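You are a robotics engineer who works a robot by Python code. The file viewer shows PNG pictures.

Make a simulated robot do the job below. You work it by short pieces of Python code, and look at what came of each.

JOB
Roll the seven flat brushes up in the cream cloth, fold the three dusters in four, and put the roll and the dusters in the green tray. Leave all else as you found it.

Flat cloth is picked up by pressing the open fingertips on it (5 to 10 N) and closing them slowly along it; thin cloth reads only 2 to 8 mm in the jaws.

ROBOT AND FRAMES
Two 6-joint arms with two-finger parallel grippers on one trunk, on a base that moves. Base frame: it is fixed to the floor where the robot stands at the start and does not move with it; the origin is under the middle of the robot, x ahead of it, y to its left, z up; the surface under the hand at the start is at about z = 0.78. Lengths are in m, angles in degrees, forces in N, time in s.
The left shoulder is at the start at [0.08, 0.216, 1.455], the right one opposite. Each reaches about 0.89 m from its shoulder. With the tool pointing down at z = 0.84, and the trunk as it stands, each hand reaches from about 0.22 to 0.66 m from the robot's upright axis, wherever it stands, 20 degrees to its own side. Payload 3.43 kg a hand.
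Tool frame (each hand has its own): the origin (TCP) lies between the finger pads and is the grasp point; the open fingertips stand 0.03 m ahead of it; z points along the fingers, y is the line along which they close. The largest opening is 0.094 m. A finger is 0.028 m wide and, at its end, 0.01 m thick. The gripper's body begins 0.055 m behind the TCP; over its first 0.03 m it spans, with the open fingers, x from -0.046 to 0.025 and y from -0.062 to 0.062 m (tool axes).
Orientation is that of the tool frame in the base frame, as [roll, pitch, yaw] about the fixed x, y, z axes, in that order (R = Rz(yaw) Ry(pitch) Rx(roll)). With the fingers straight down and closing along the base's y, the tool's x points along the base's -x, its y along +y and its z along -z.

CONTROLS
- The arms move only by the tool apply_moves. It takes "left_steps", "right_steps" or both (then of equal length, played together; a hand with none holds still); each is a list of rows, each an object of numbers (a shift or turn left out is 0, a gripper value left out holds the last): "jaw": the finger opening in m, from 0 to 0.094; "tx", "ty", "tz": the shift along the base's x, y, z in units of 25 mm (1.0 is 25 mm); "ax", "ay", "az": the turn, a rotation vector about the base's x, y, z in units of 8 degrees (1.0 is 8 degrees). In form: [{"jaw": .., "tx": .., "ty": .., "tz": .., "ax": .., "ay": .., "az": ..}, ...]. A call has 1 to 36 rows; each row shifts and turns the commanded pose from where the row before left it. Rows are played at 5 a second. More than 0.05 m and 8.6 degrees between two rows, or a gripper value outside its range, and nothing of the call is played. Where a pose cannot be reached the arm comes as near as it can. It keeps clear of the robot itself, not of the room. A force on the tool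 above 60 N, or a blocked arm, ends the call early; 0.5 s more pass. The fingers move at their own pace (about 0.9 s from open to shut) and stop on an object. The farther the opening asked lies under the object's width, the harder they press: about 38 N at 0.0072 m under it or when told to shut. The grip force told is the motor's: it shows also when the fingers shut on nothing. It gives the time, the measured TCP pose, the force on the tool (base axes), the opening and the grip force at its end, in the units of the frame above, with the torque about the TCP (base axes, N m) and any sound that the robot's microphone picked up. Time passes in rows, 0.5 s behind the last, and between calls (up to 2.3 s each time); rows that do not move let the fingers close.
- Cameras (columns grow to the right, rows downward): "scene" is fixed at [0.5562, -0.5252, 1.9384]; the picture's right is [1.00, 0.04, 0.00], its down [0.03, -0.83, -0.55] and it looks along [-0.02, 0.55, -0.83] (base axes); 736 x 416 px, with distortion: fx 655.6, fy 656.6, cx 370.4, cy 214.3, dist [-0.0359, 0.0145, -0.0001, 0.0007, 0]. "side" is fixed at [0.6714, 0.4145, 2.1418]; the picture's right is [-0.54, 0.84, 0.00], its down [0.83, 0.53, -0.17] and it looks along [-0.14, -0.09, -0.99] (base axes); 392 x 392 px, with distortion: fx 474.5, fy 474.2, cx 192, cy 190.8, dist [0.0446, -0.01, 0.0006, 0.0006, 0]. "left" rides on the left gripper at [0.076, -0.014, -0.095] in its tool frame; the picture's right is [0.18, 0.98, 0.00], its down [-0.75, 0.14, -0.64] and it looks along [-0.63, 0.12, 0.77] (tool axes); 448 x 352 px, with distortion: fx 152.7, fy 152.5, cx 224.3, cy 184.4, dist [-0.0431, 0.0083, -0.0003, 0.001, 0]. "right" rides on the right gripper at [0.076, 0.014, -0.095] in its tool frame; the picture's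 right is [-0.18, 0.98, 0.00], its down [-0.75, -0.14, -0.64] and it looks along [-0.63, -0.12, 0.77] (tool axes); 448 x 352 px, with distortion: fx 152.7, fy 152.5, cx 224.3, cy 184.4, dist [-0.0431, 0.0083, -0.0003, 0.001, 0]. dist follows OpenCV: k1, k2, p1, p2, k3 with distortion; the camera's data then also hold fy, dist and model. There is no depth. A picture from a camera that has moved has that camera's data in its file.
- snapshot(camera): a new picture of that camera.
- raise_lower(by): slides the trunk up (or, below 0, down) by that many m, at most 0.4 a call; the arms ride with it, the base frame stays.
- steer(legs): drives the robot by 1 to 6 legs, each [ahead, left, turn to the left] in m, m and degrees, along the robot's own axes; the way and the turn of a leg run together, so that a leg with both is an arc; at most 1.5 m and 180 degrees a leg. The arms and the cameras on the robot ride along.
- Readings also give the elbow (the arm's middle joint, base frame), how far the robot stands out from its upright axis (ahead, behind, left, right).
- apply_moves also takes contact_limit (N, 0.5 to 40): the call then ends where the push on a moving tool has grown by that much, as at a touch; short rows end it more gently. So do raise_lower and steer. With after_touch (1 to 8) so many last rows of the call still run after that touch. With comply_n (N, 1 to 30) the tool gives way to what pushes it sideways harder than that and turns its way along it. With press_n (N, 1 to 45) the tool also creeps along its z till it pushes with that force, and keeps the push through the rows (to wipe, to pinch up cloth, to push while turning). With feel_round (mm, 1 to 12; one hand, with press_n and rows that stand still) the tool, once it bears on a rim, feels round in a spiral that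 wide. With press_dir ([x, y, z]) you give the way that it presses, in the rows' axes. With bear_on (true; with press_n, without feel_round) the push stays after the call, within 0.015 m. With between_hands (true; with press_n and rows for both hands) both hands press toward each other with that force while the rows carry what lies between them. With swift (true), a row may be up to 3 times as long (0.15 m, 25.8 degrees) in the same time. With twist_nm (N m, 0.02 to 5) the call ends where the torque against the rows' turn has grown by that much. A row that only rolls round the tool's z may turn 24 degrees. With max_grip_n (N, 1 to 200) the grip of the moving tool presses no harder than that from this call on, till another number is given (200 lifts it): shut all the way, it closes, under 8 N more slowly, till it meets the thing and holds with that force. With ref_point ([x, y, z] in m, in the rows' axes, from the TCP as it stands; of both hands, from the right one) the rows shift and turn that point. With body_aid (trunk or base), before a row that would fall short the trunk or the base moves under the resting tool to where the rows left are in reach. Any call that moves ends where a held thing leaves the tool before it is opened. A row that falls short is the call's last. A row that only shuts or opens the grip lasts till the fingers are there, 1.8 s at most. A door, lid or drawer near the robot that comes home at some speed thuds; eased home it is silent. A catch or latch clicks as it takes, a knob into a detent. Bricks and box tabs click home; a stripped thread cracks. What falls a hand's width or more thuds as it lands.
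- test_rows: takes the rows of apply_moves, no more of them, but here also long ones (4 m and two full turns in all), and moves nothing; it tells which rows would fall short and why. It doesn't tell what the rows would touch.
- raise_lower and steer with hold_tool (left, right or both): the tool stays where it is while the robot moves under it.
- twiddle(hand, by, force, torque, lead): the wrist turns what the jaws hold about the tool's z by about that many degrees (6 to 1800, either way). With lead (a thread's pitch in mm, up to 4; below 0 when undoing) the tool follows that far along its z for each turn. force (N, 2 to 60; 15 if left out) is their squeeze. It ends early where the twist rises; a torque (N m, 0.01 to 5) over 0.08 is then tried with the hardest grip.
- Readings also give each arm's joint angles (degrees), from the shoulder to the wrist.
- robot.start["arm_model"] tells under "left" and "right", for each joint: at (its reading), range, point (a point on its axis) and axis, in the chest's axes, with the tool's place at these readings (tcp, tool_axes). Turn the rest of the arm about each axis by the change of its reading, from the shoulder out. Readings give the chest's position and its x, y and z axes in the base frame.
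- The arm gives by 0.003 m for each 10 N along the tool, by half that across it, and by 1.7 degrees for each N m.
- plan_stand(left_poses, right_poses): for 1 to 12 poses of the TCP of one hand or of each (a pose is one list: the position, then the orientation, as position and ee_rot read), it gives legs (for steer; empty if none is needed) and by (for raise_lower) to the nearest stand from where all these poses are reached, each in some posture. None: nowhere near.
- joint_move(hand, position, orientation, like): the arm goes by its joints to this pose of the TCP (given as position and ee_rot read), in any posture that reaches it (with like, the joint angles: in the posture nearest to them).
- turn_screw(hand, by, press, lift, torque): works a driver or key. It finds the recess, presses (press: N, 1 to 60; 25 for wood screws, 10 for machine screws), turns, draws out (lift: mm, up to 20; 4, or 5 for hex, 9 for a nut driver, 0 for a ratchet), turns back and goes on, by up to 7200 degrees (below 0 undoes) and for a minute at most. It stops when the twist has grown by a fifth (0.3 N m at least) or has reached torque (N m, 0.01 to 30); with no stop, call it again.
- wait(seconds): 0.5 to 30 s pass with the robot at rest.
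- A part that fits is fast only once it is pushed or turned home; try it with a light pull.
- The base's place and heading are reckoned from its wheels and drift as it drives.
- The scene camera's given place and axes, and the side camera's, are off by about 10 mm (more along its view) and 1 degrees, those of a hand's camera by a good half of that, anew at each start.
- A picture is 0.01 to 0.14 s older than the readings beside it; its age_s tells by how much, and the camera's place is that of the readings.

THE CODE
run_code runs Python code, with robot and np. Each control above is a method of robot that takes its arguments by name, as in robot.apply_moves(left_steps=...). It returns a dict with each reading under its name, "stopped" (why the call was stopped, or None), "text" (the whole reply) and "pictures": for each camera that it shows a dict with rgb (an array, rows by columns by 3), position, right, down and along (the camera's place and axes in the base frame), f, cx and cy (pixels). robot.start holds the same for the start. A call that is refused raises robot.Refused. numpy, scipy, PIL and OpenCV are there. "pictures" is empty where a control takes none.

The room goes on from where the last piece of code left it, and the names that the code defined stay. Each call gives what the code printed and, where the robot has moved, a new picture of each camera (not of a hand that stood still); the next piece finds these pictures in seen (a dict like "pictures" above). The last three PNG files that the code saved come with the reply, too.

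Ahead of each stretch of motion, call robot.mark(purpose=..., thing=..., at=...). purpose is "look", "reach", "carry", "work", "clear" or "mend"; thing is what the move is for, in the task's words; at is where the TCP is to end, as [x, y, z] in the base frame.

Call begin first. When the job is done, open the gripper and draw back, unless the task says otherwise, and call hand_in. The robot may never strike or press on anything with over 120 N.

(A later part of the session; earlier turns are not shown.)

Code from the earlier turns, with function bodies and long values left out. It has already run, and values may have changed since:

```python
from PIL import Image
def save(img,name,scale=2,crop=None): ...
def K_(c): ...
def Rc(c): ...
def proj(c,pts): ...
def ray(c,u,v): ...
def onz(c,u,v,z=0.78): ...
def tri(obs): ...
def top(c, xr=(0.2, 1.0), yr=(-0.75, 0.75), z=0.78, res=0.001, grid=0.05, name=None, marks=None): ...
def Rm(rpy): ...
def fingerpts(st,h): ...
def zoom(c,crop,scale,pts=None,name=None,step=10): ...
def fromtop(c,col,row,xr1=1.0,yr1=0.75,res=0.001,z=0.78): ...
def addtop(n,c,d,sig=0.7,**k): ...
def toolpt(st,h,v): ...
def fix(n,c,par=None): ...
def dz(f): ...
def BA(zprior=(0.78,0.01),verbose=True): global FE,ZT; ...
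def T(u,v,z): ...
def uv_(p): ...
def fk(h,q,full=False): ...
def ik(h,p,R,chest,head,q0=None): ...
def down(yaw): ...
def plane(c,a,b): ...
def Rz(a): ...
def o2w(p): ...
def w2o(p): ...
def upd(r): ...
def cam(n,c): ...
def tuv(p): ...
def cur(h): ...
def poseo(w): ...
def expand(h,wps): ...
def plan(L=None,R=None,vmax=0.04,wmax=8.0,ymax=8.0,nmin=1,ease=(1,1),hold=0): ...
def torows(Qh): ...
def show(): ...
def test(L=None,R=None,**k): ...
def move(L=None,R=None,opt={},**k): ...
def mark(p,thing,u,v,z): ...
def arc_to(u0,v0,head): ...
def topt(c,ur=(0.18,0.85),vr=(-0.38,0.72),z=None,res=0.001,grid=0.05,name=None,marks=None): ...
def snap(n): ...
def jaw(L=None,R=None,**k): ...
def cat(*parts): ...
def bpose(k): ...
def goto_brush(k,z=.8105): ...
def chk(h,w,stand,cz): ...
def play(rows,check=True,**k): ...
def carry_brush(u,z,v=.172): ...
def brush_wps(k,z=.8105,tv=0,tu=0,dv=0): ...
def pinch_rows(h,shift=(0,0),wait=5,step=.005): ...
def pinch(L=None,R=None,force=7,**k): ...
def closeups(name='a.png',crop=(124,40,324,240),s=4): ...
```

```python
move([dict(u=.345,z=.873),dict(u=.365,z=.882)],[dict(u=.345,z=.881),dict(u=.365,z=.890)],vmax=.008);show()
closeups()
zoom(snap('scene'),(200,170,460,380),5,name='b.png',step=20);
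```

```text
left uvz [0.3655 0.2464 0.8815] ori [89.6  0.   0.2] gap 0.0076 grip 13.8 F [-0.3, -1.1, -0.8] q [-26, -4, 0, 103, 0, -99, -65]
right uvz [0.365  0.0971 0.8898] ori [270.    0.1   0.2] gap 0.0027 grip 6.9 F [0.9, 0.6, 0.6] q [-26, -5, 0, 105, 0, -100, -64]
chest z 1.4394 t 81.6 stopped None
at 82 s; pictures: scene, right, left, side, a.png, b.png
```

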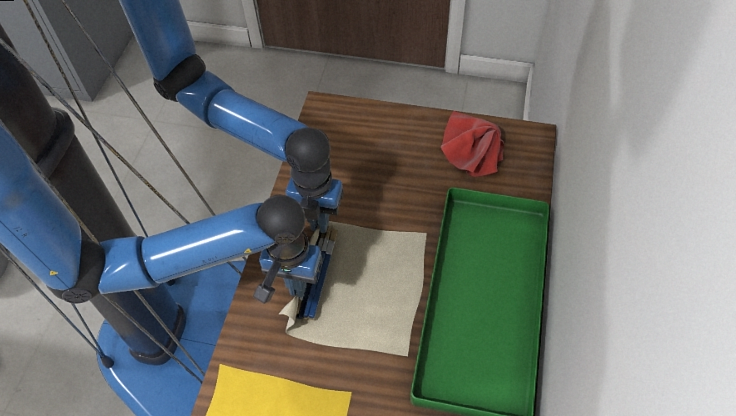

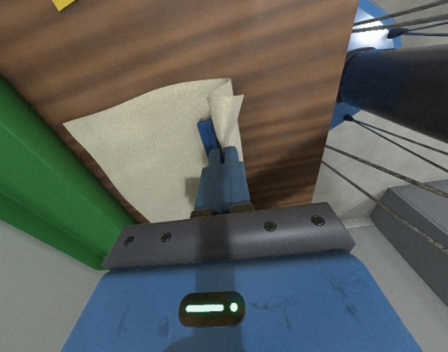

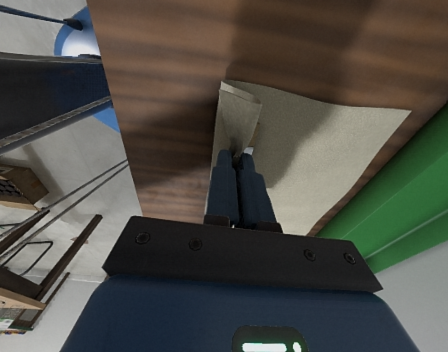

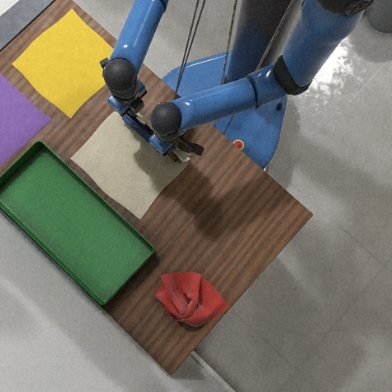

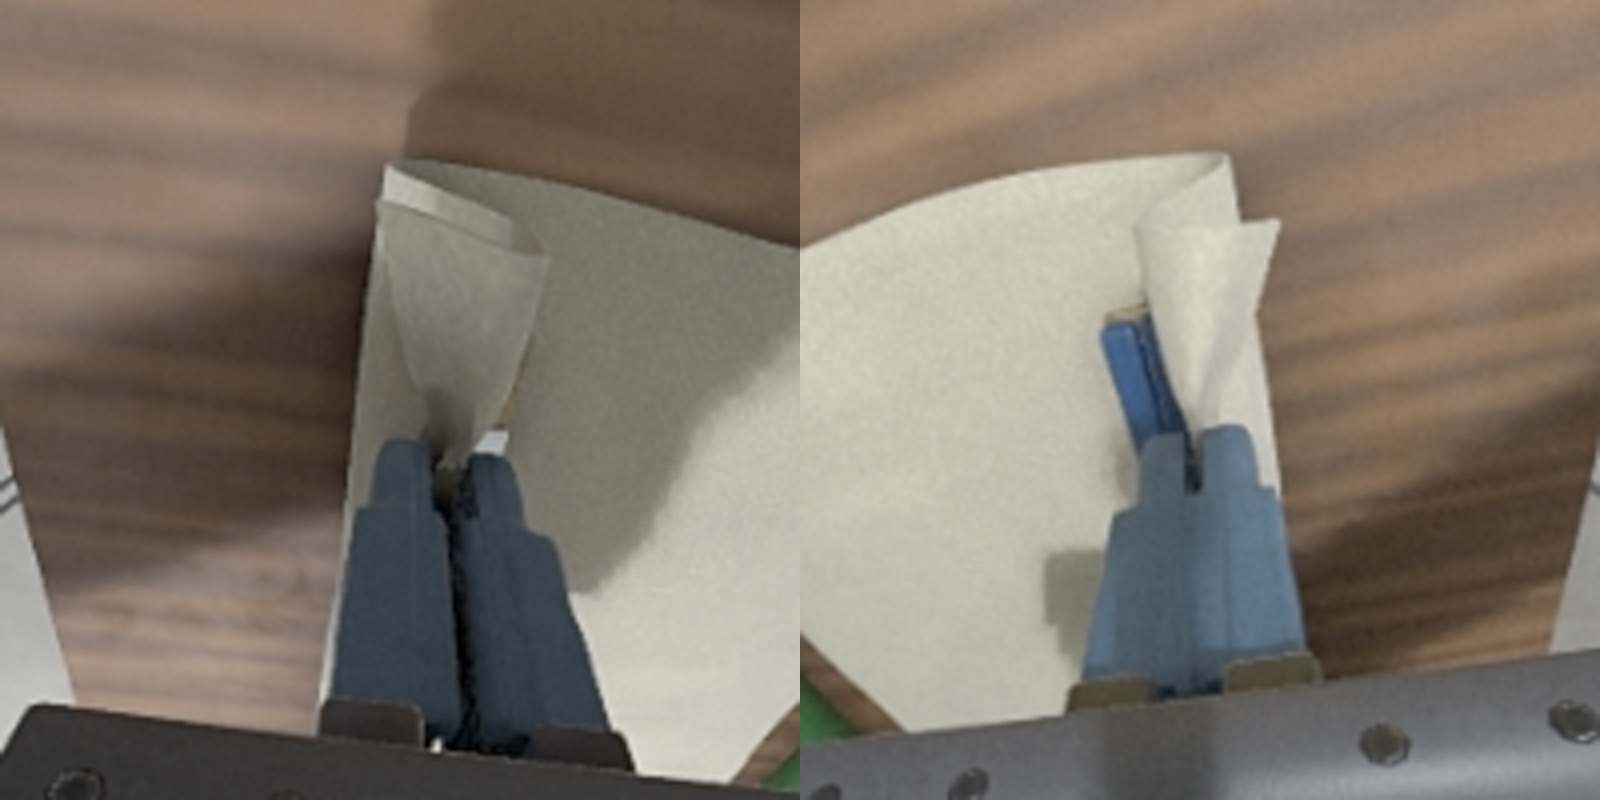

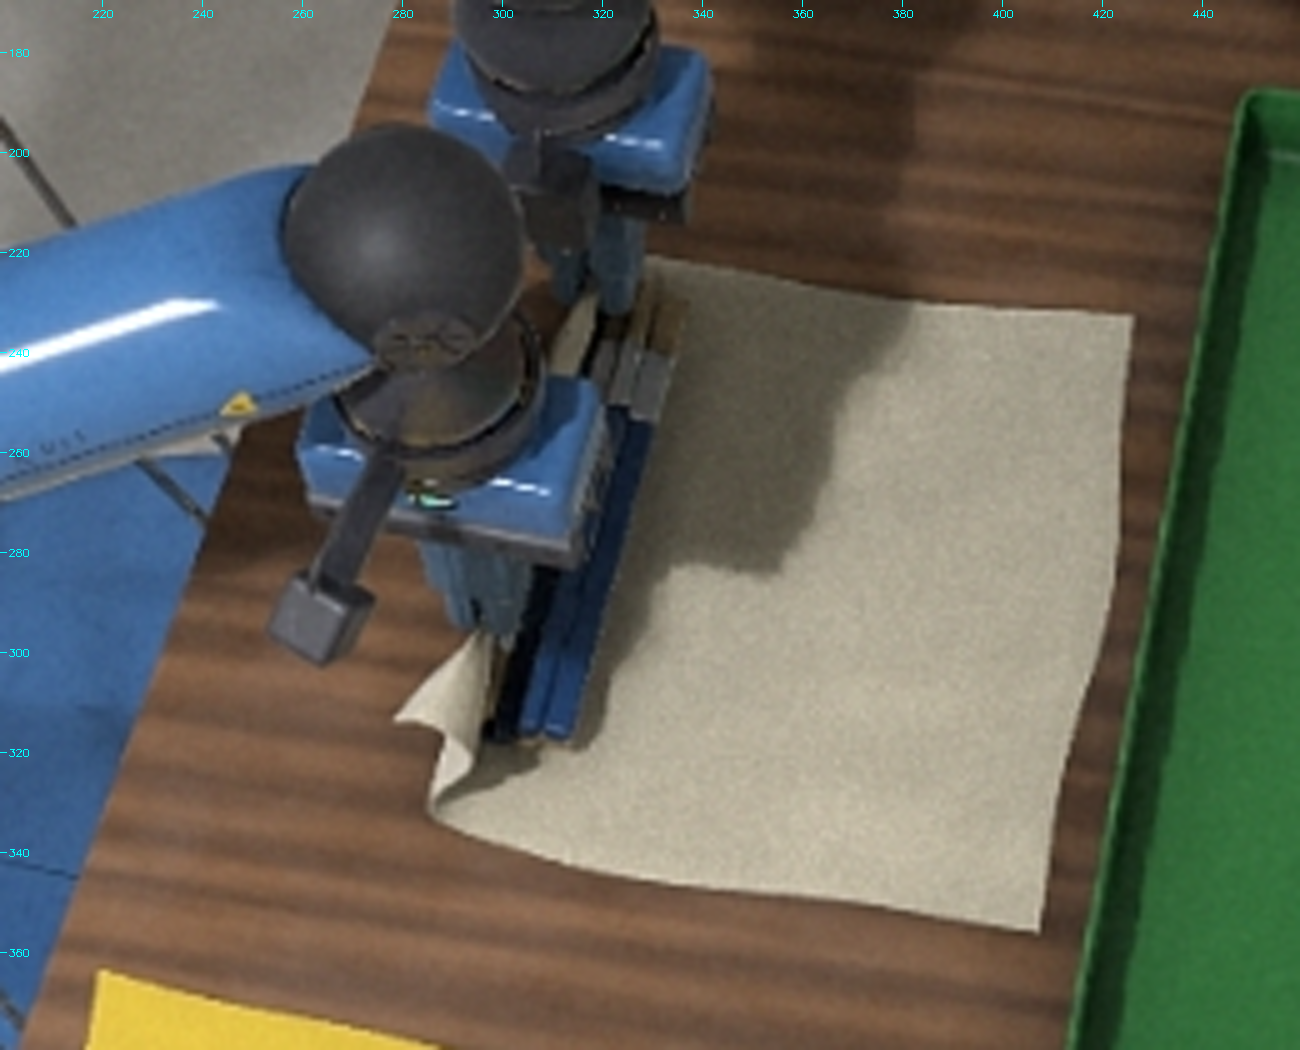

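```python
i1=topt(snap('scene'),ur=(0.28,0.60),vr=(-0.02,0.36),res=0.0005,z=ZT+.004,grid=.02)
i2=topt(snap('side'),ur=(0.28,0.60),vr=(-0.02,0.36),res=0.0005,z=ZT+.004,grid=.02)
i3=topt(snap('left'),ur=(0.28,0.60),vr=(-0.02,0.36),res=0.0005,z=ZT+.004,grid=.02)
i4=topt(snap('right'),ur=(0.28,0.60),vr=(-0.02,0.36),res=0.0005,z=ZT+.004,grid=.02)
Image.fromarray(np.vstack([np.hstack([i1,i2]),np.hstack([i3,i4])])).save('a.png')
```

```text
at 82 s; pictures: a.png
```

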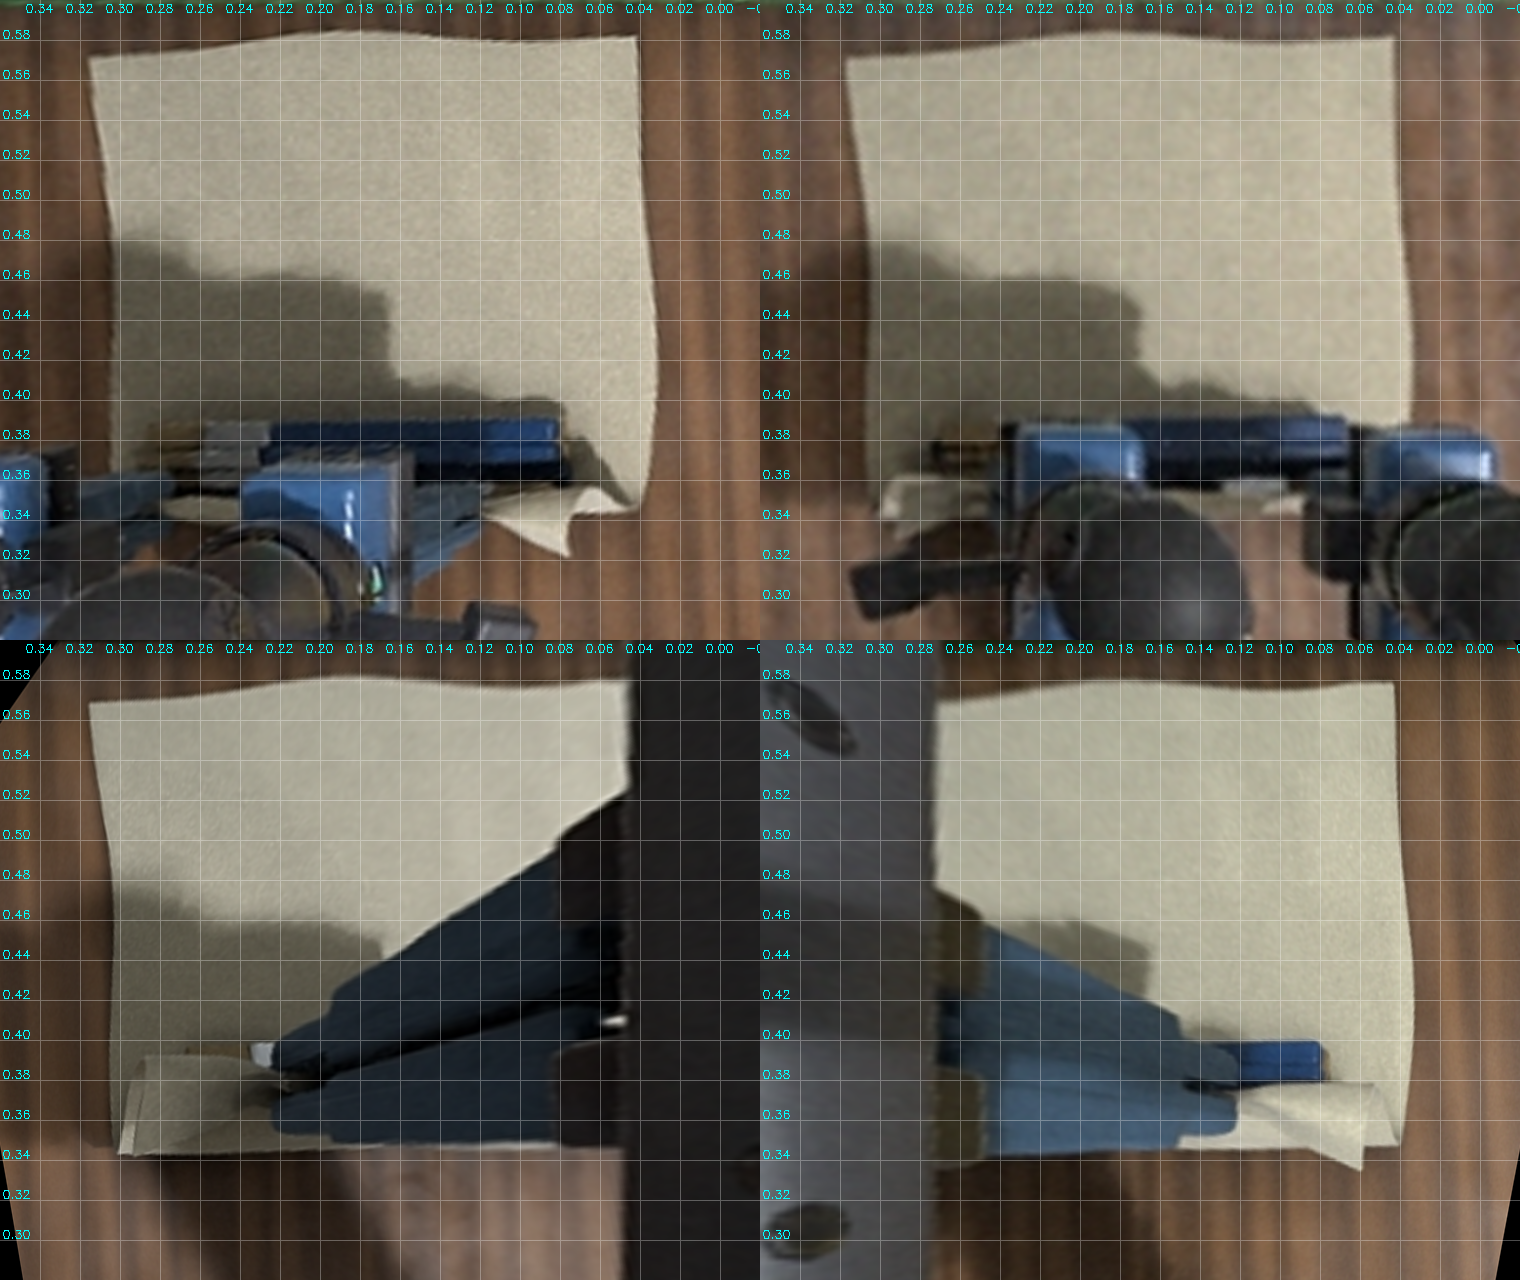

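```python
def tip(u,zt,tv=0,**k):
    a=np.radians(tv); return dict(u=u+.03*np.sin(a),z=zt+.03*np.cos(a),tv=tv,**k)
mark('work','cream cloth rolled over the brushes',.42,.247,.835)
move([tip(.388,.842,7),tip(.404,.826,14),tip(.413,.808,20)],[tip(.392,.848,7),tip(.409,.829,14),tip(.418,.807,20)],vmax=.012,wmax=5);show()
closeups()
zoom(snap('scene'),(200,170,460,380),5,name='b.png',step=20);
```

```text
left uvz [0.4231 0.2463 0.8367] ori [89.7  0.2 19.9] gap 0.0076 grip 14.1 F [-0.6, -2.1, 1.0] q [-19, 16, 0, 68, 6, -103, -72]
right uvz [0.4279 0.0975 0.8345] ori [270.1  -0.   19.8] gap 0.0027 grip 7.0 F [1.6, -0.9, 0.9] q [-18, 16, 0, 67, 6, -102, -71]
chest z 1.4394 t 84.6 stopped None
at 85 s; pictures: scene, right, left, side, a.png, b.png
```

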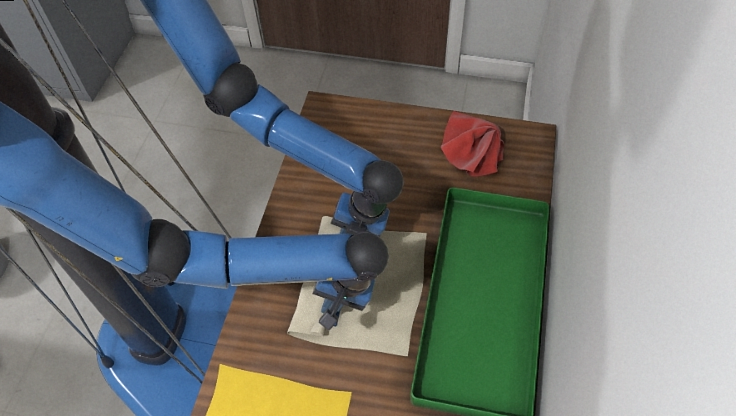

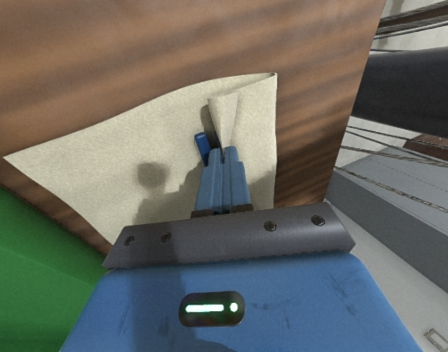

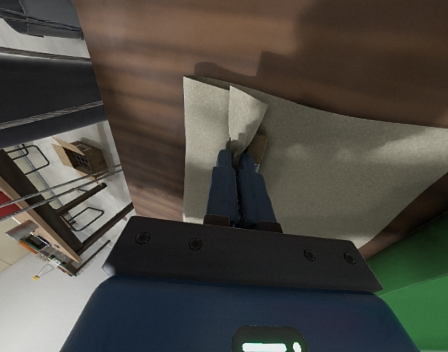

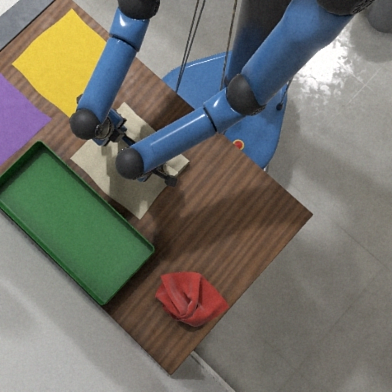

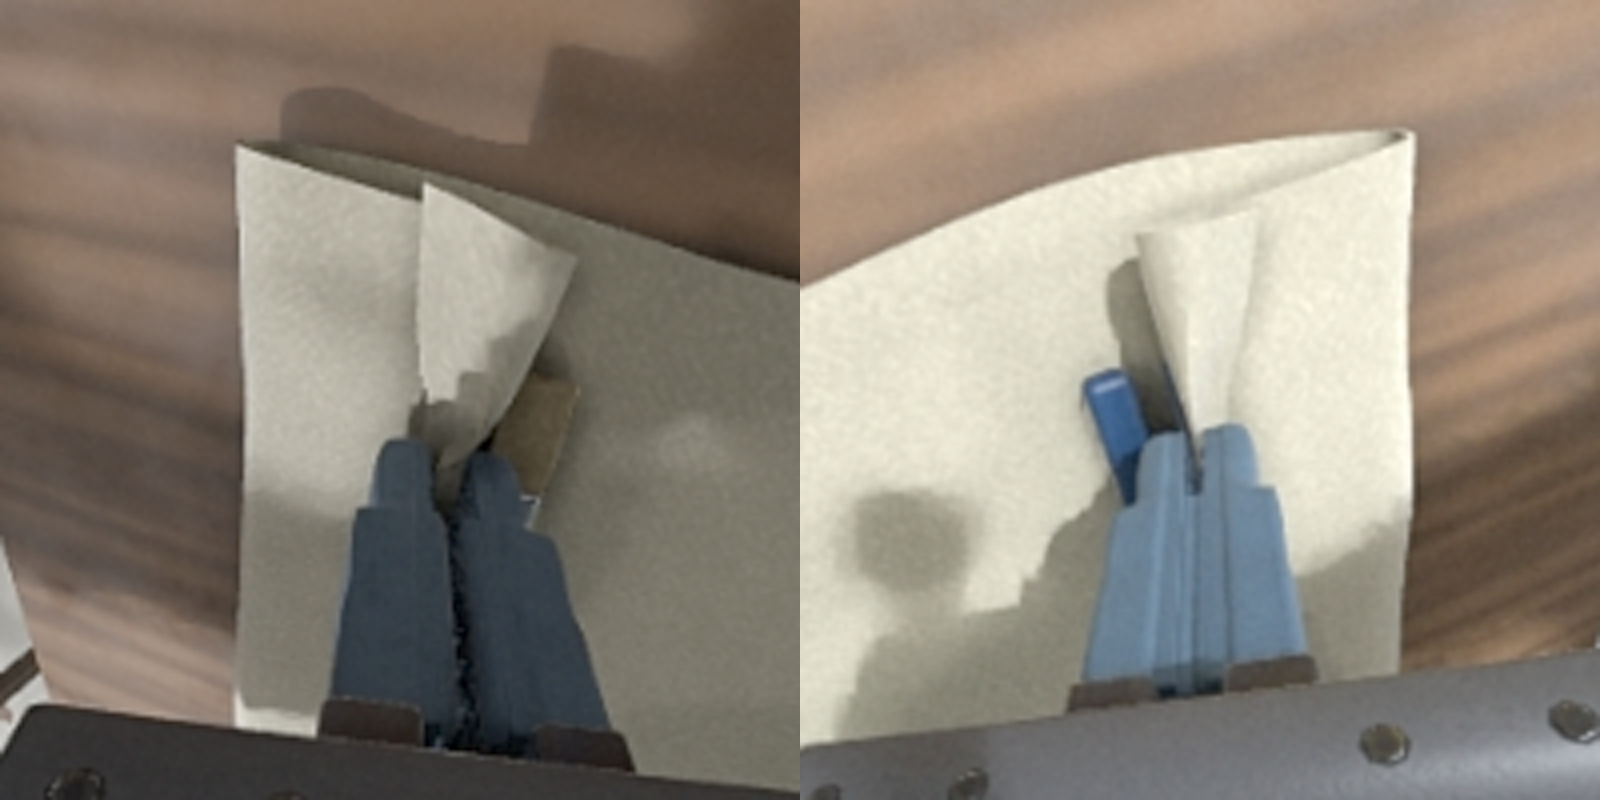

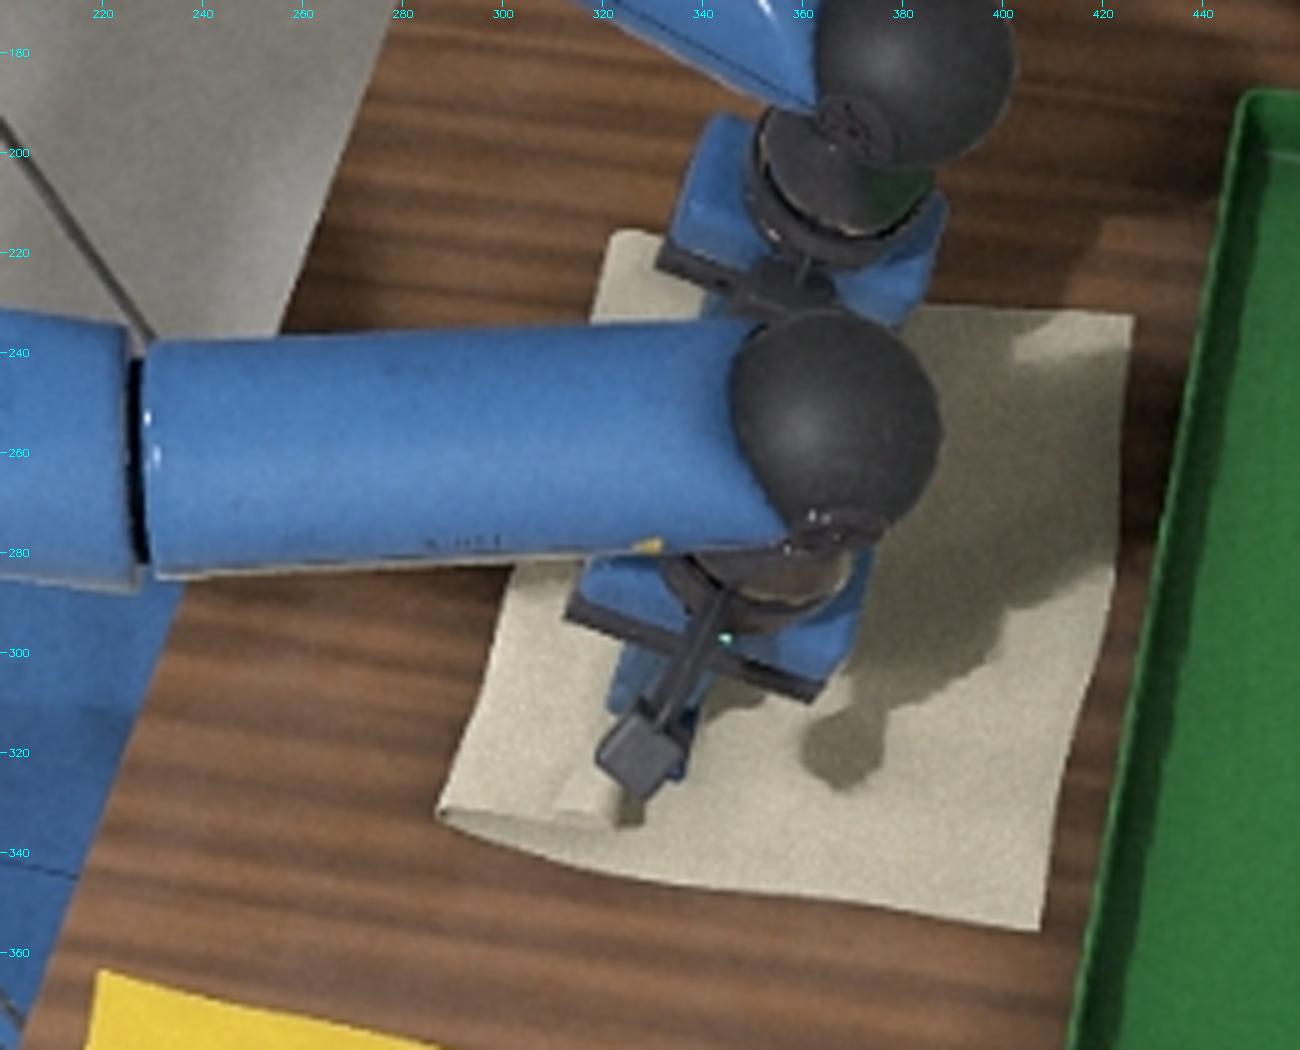

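```python
def four(ur,vr,z,res=0.0005,grid=.02,name='a.png',cams=('scene','side','left','right'),gamma=.8):
    ims=[topt(snap(n),ur=ur,vr=vr,res=res,z=z,grid=grid) for n in cams]
    im=np.vstack([np.hstack(ims[:2]),np.hstack(ims[2:])]) if len(ims)==4 else np.hstack(ims)
    Image.fromarray((255*(im/255.)**gamma).astype(np.uint8)).save(name)
four((0.32,0.52),(0.0,0.34),ZT+.010,res=.0004)
```

```text
at 85 s; pictures: a.png
```

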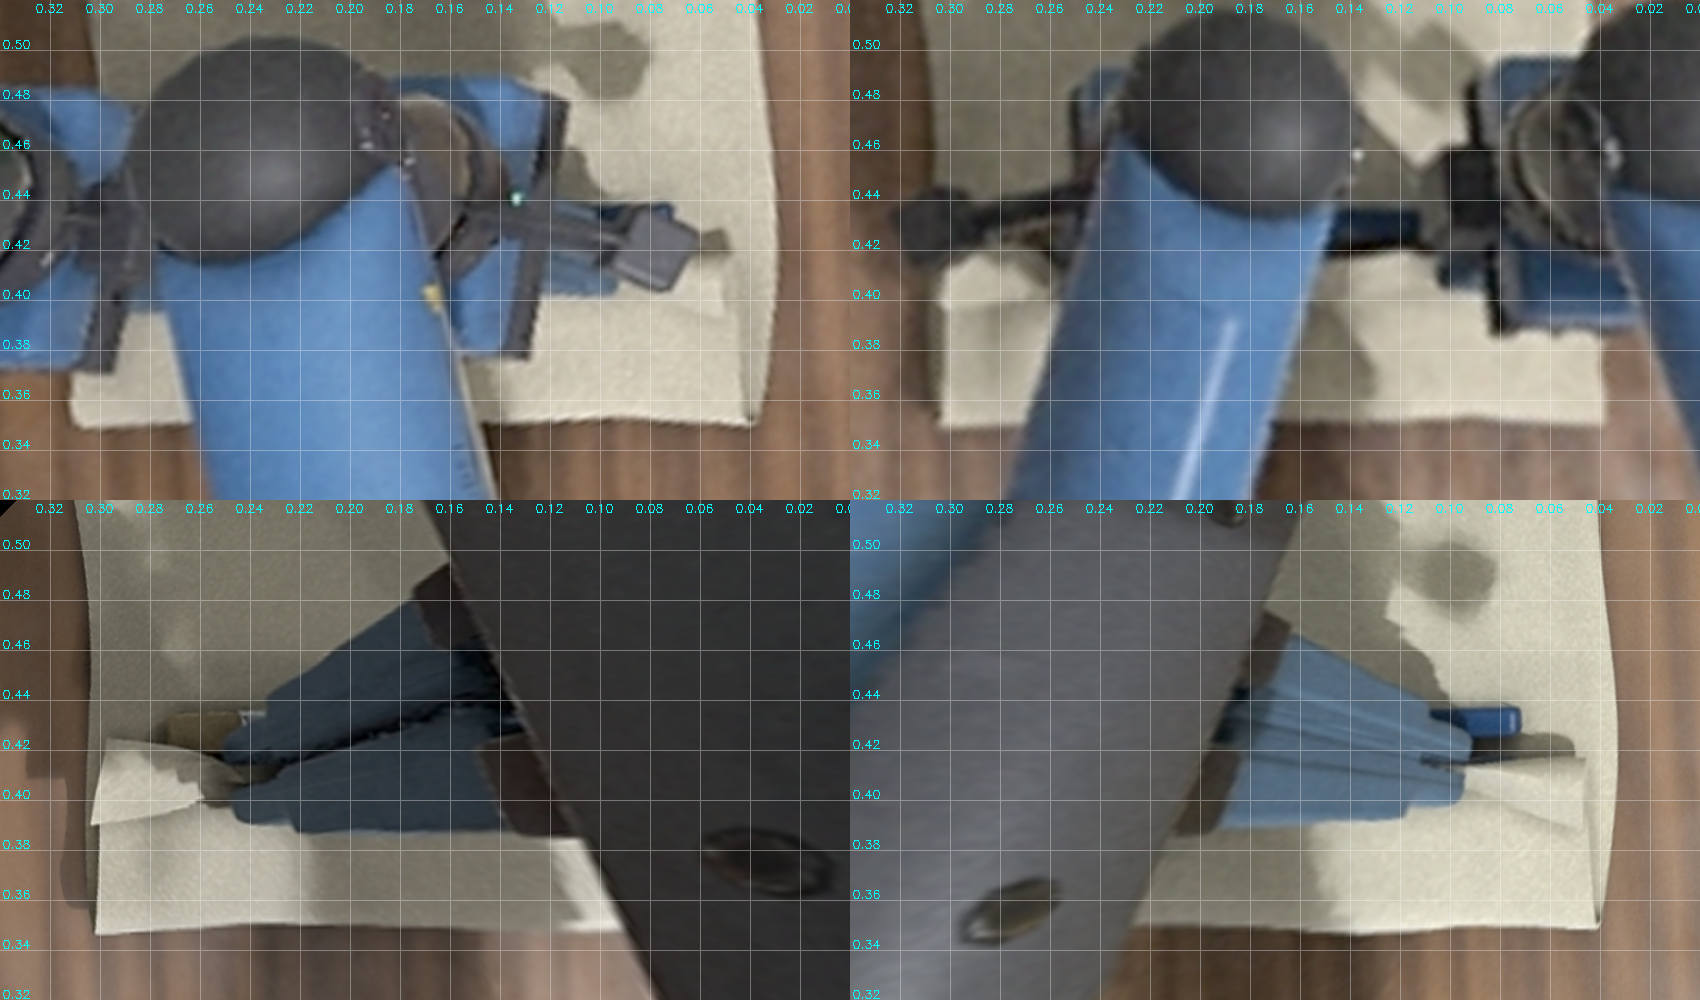

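```python
mark('work','cream cloth tucked round the brushes',.43,.247,.818)
move([tip(.436,.811,14),tip(.452,.802,6),tip(.454,.788,2)],[tip(.438,.811,14),tip(.452,.802,6),tip(.453,.7875,2)],vmax=.01,wmax=5);show()
four((0.32,0.52),(0.0,0.34),ZT+.010,res=.0004)
closeups('b.png')
```

```text
left uvz [0.4551 0.2462 0.8211] ori [89.7  0.2  2.1] gap 0.0076 grip 14.5 F [-1.0, 0.5, 8.2] q [-20, 11, 0, 74, 1, -87, -71]
right uvz [0.4548 0.0976 0.8208] ori [270.    0.2   1.8] gap 0.0027 grip 7.2 F [1.5, -3.6, 8.0] q [-20, 10, 0, 74, 1, -87, -70]
chest z 1.4397 t 87.1 stopped None
at 87 s; pictures: scene, right, left, side, a.png, b.png
```

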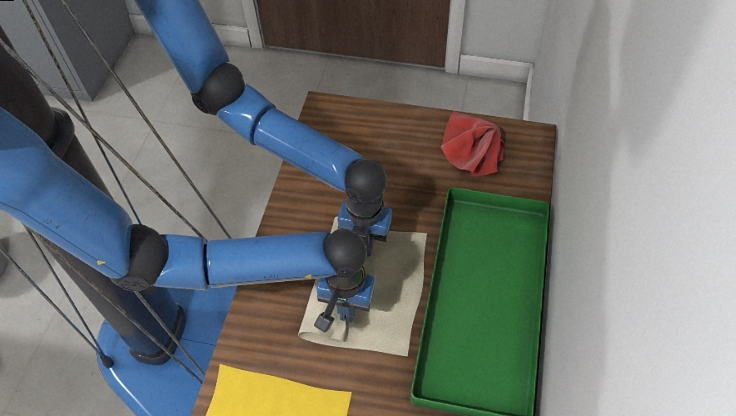

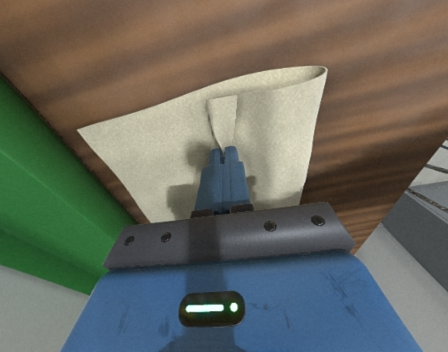

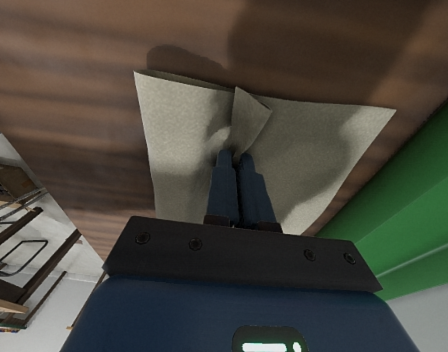

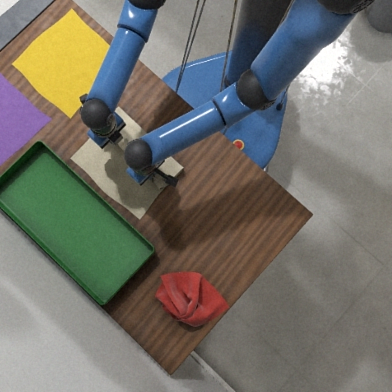

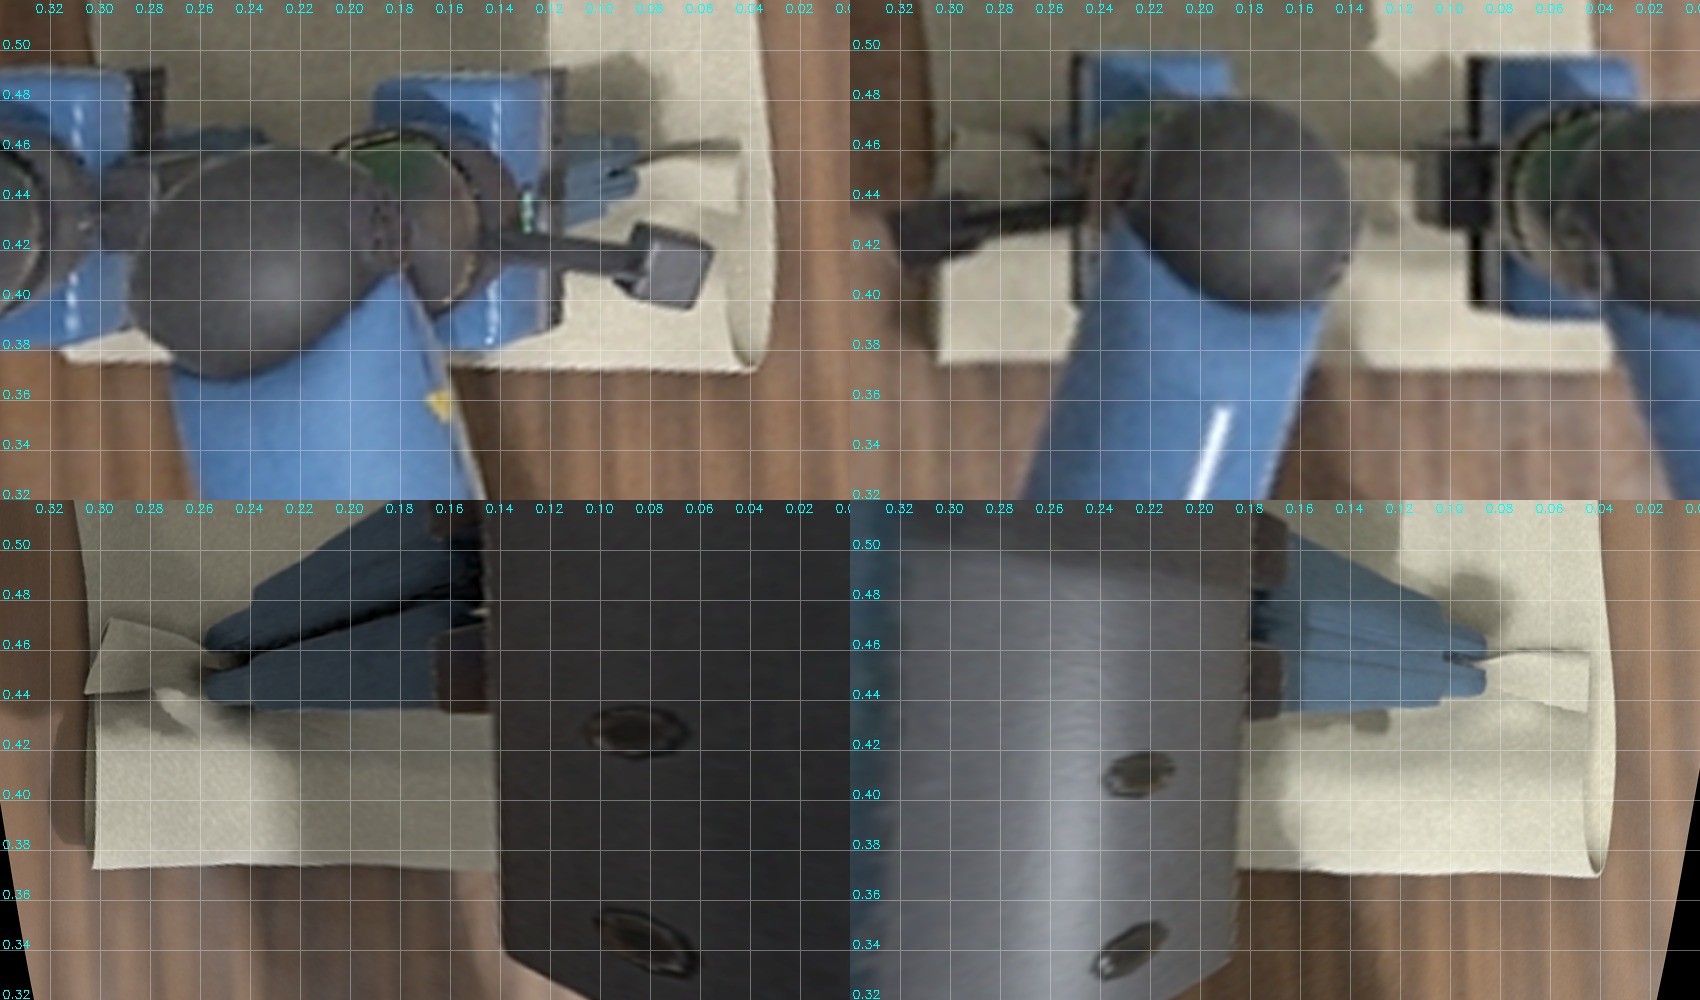

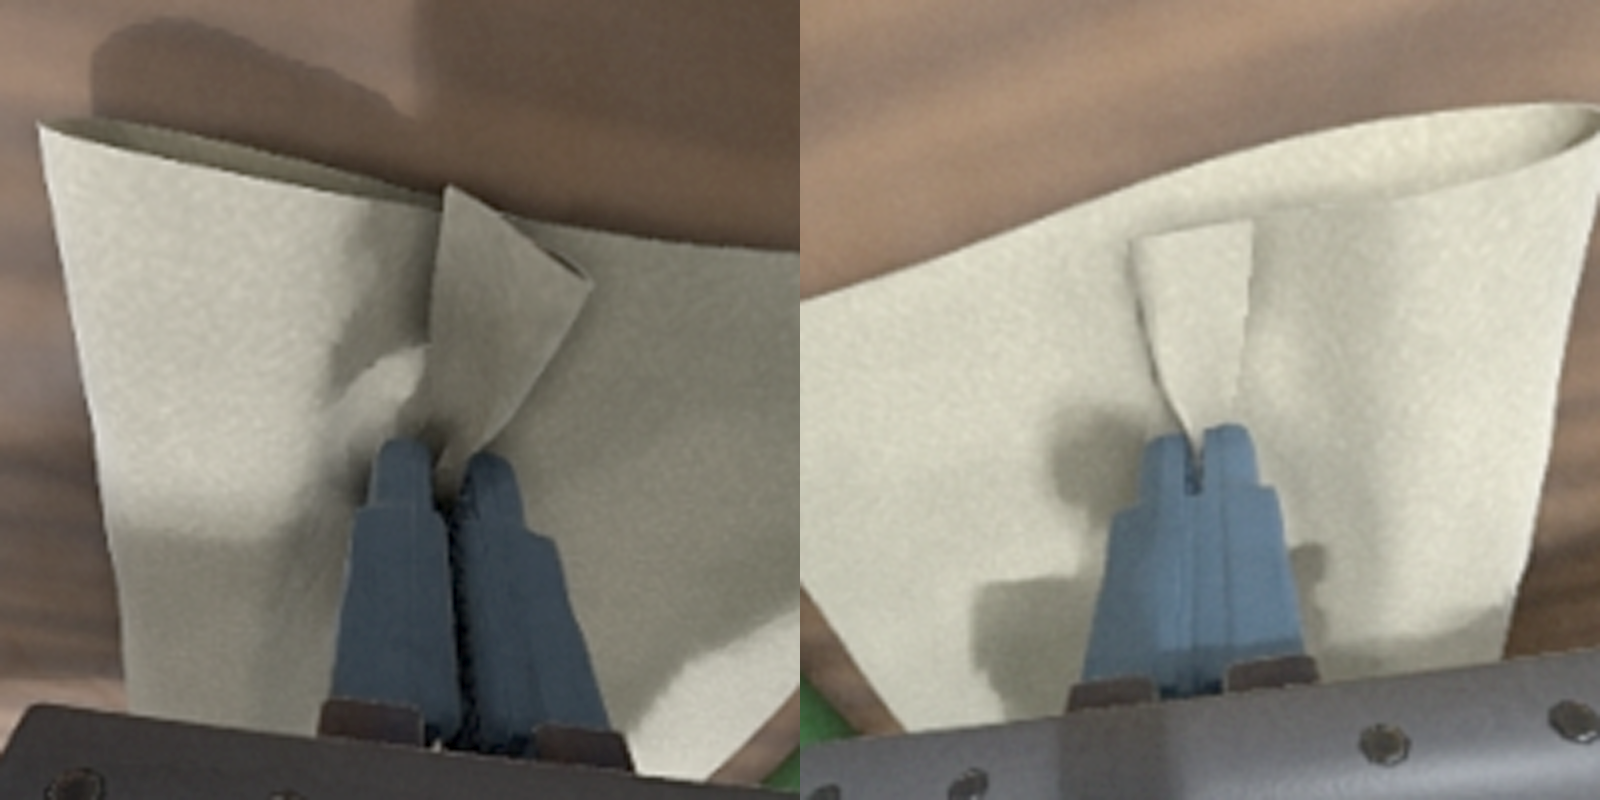

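```python
move([dict(dz=.003,du=-.002),dict(u=.430,tv=0)],[dict(dz=.003,du=-.002),dict(u=.430,tv=0)],vmax=.006);show()
four((0.32,0.60),(0.0,0.34),ZT+.010,res=.00045)
closeups('b.png',crop=(124,20,364,240),s=3)
```

```text
left uvz [0.4312 0.2458 0.8225] ori [89.8  0.3 -0.3] gap 0.0076 grip 14.0 F [2.1, -0.7, 4.2] q [-22, 6, 0, 81, 0, -87, -69]
right uvz [0.4297 0.097  0.8218] ori [270.   -0.    0.4] gap 0.0027 grip 6.4 F [3.0, -1.6, 3.1] q [-21, 6, 0, 81, 0, -87, -68]
chest z 1.4394 t 89.0 stopped None
at 89 s; pictures: scene, right, left, side, a.png, b.png
```

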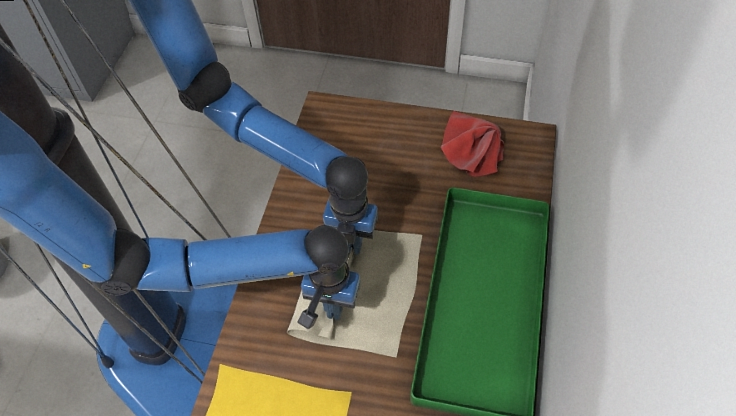

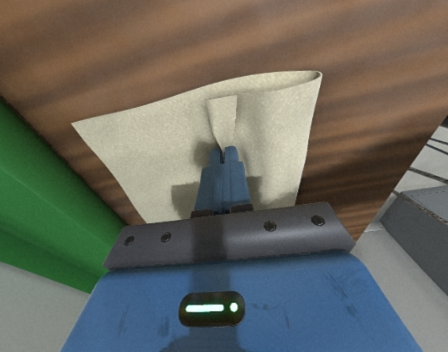

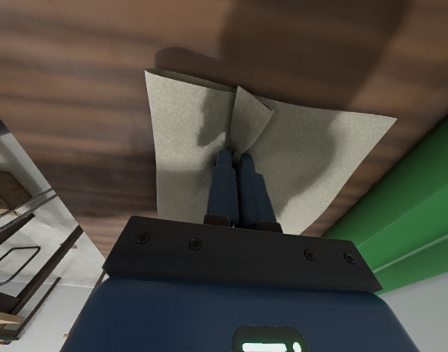

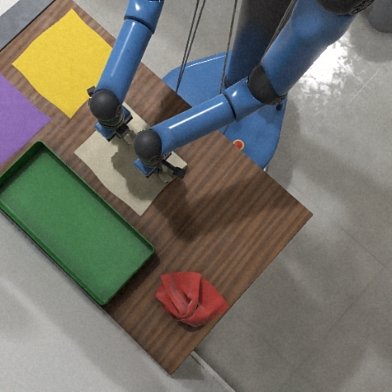

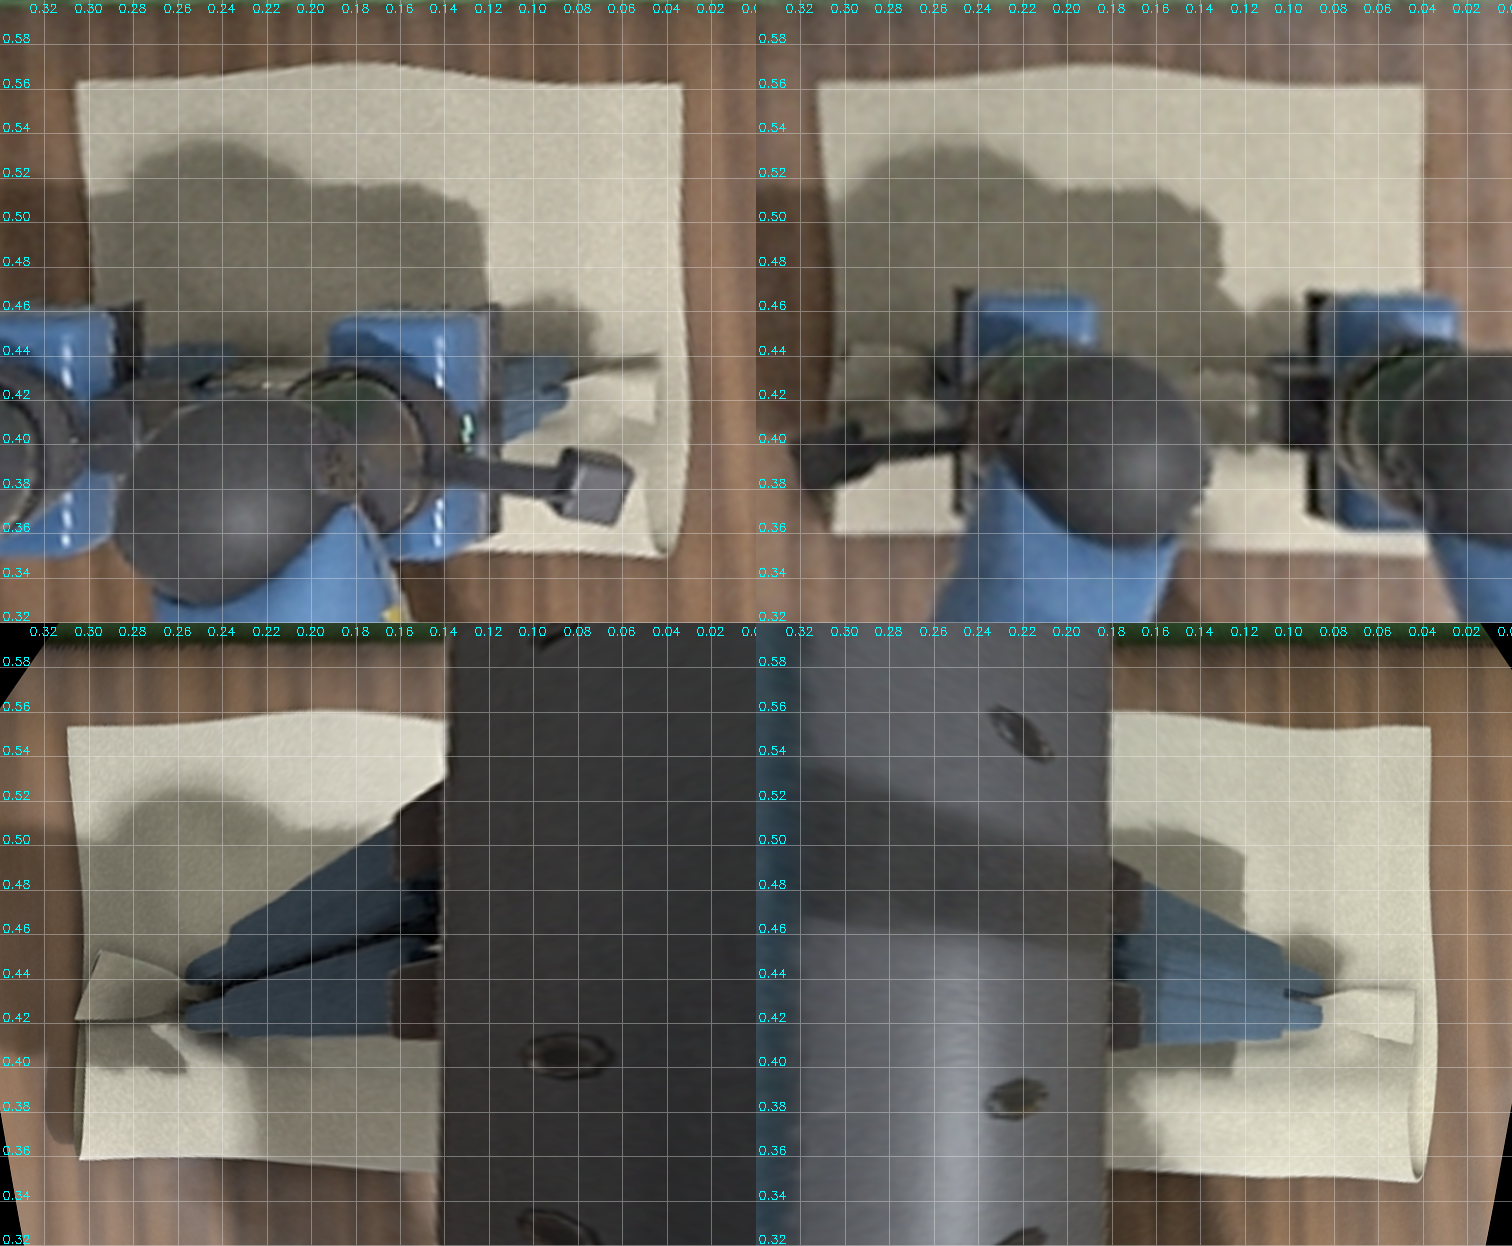

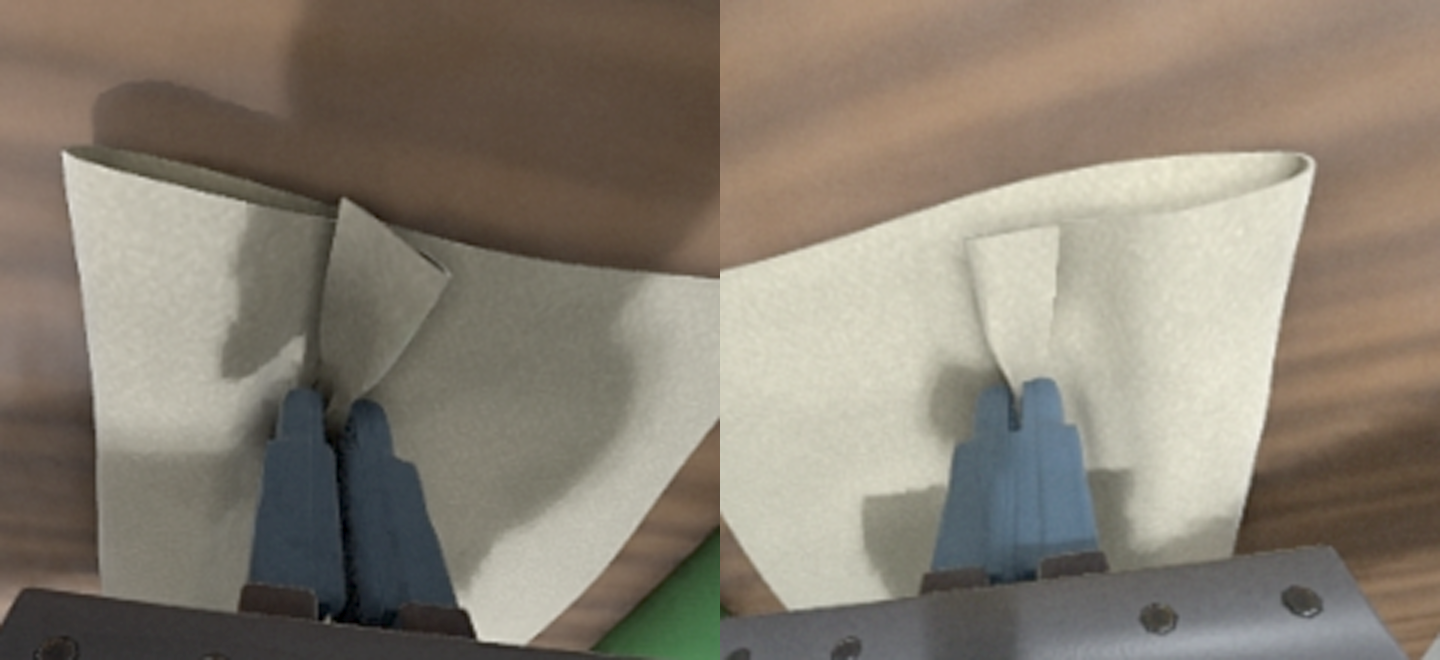

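```python
mark('work','brushes rolled along the cream cloth',.40,.247,.96)
move([tip(.426,.815,0),tip(.405,.856,-2),tip(.385,.888,-4),tip(.385,.905,-6),tip(.395,.924,-8)],
     [tip(.426,.817,0),tip(.405,.862,-2),tip(.385,.897,-4),tip(.385,.915,-6),tip(.395,.934,-8)],vmax=.014);show()
four((0.32,0.60),(0.0,0.34),ZT+.010,res=.00045)
zoom(snap('scene'),(220,170,460,380),5,name='b.png',step=20);
```

```text
left uvz [0.3896 0.2461 0.9522] ori [90.   0.3 -7.6] gap 0.0076 grip 14.4 F [-0.5, -1.1, -1.4] q [-26, -3, 0, 114, -4, -104, -66]
right uvz [0.3908 0.0969 0.9632] ori [270.1  -0.3  -8.1] gap 0.0027 grip 7.1 F [0.4, -0.8, -0.6] q [-26, -3, 0, 116, -4, -106, -65]
chest z 1.4394 t 92.1 stopped None
at 92 s; pictures: scene, right, left, side, a.png, b.png
```

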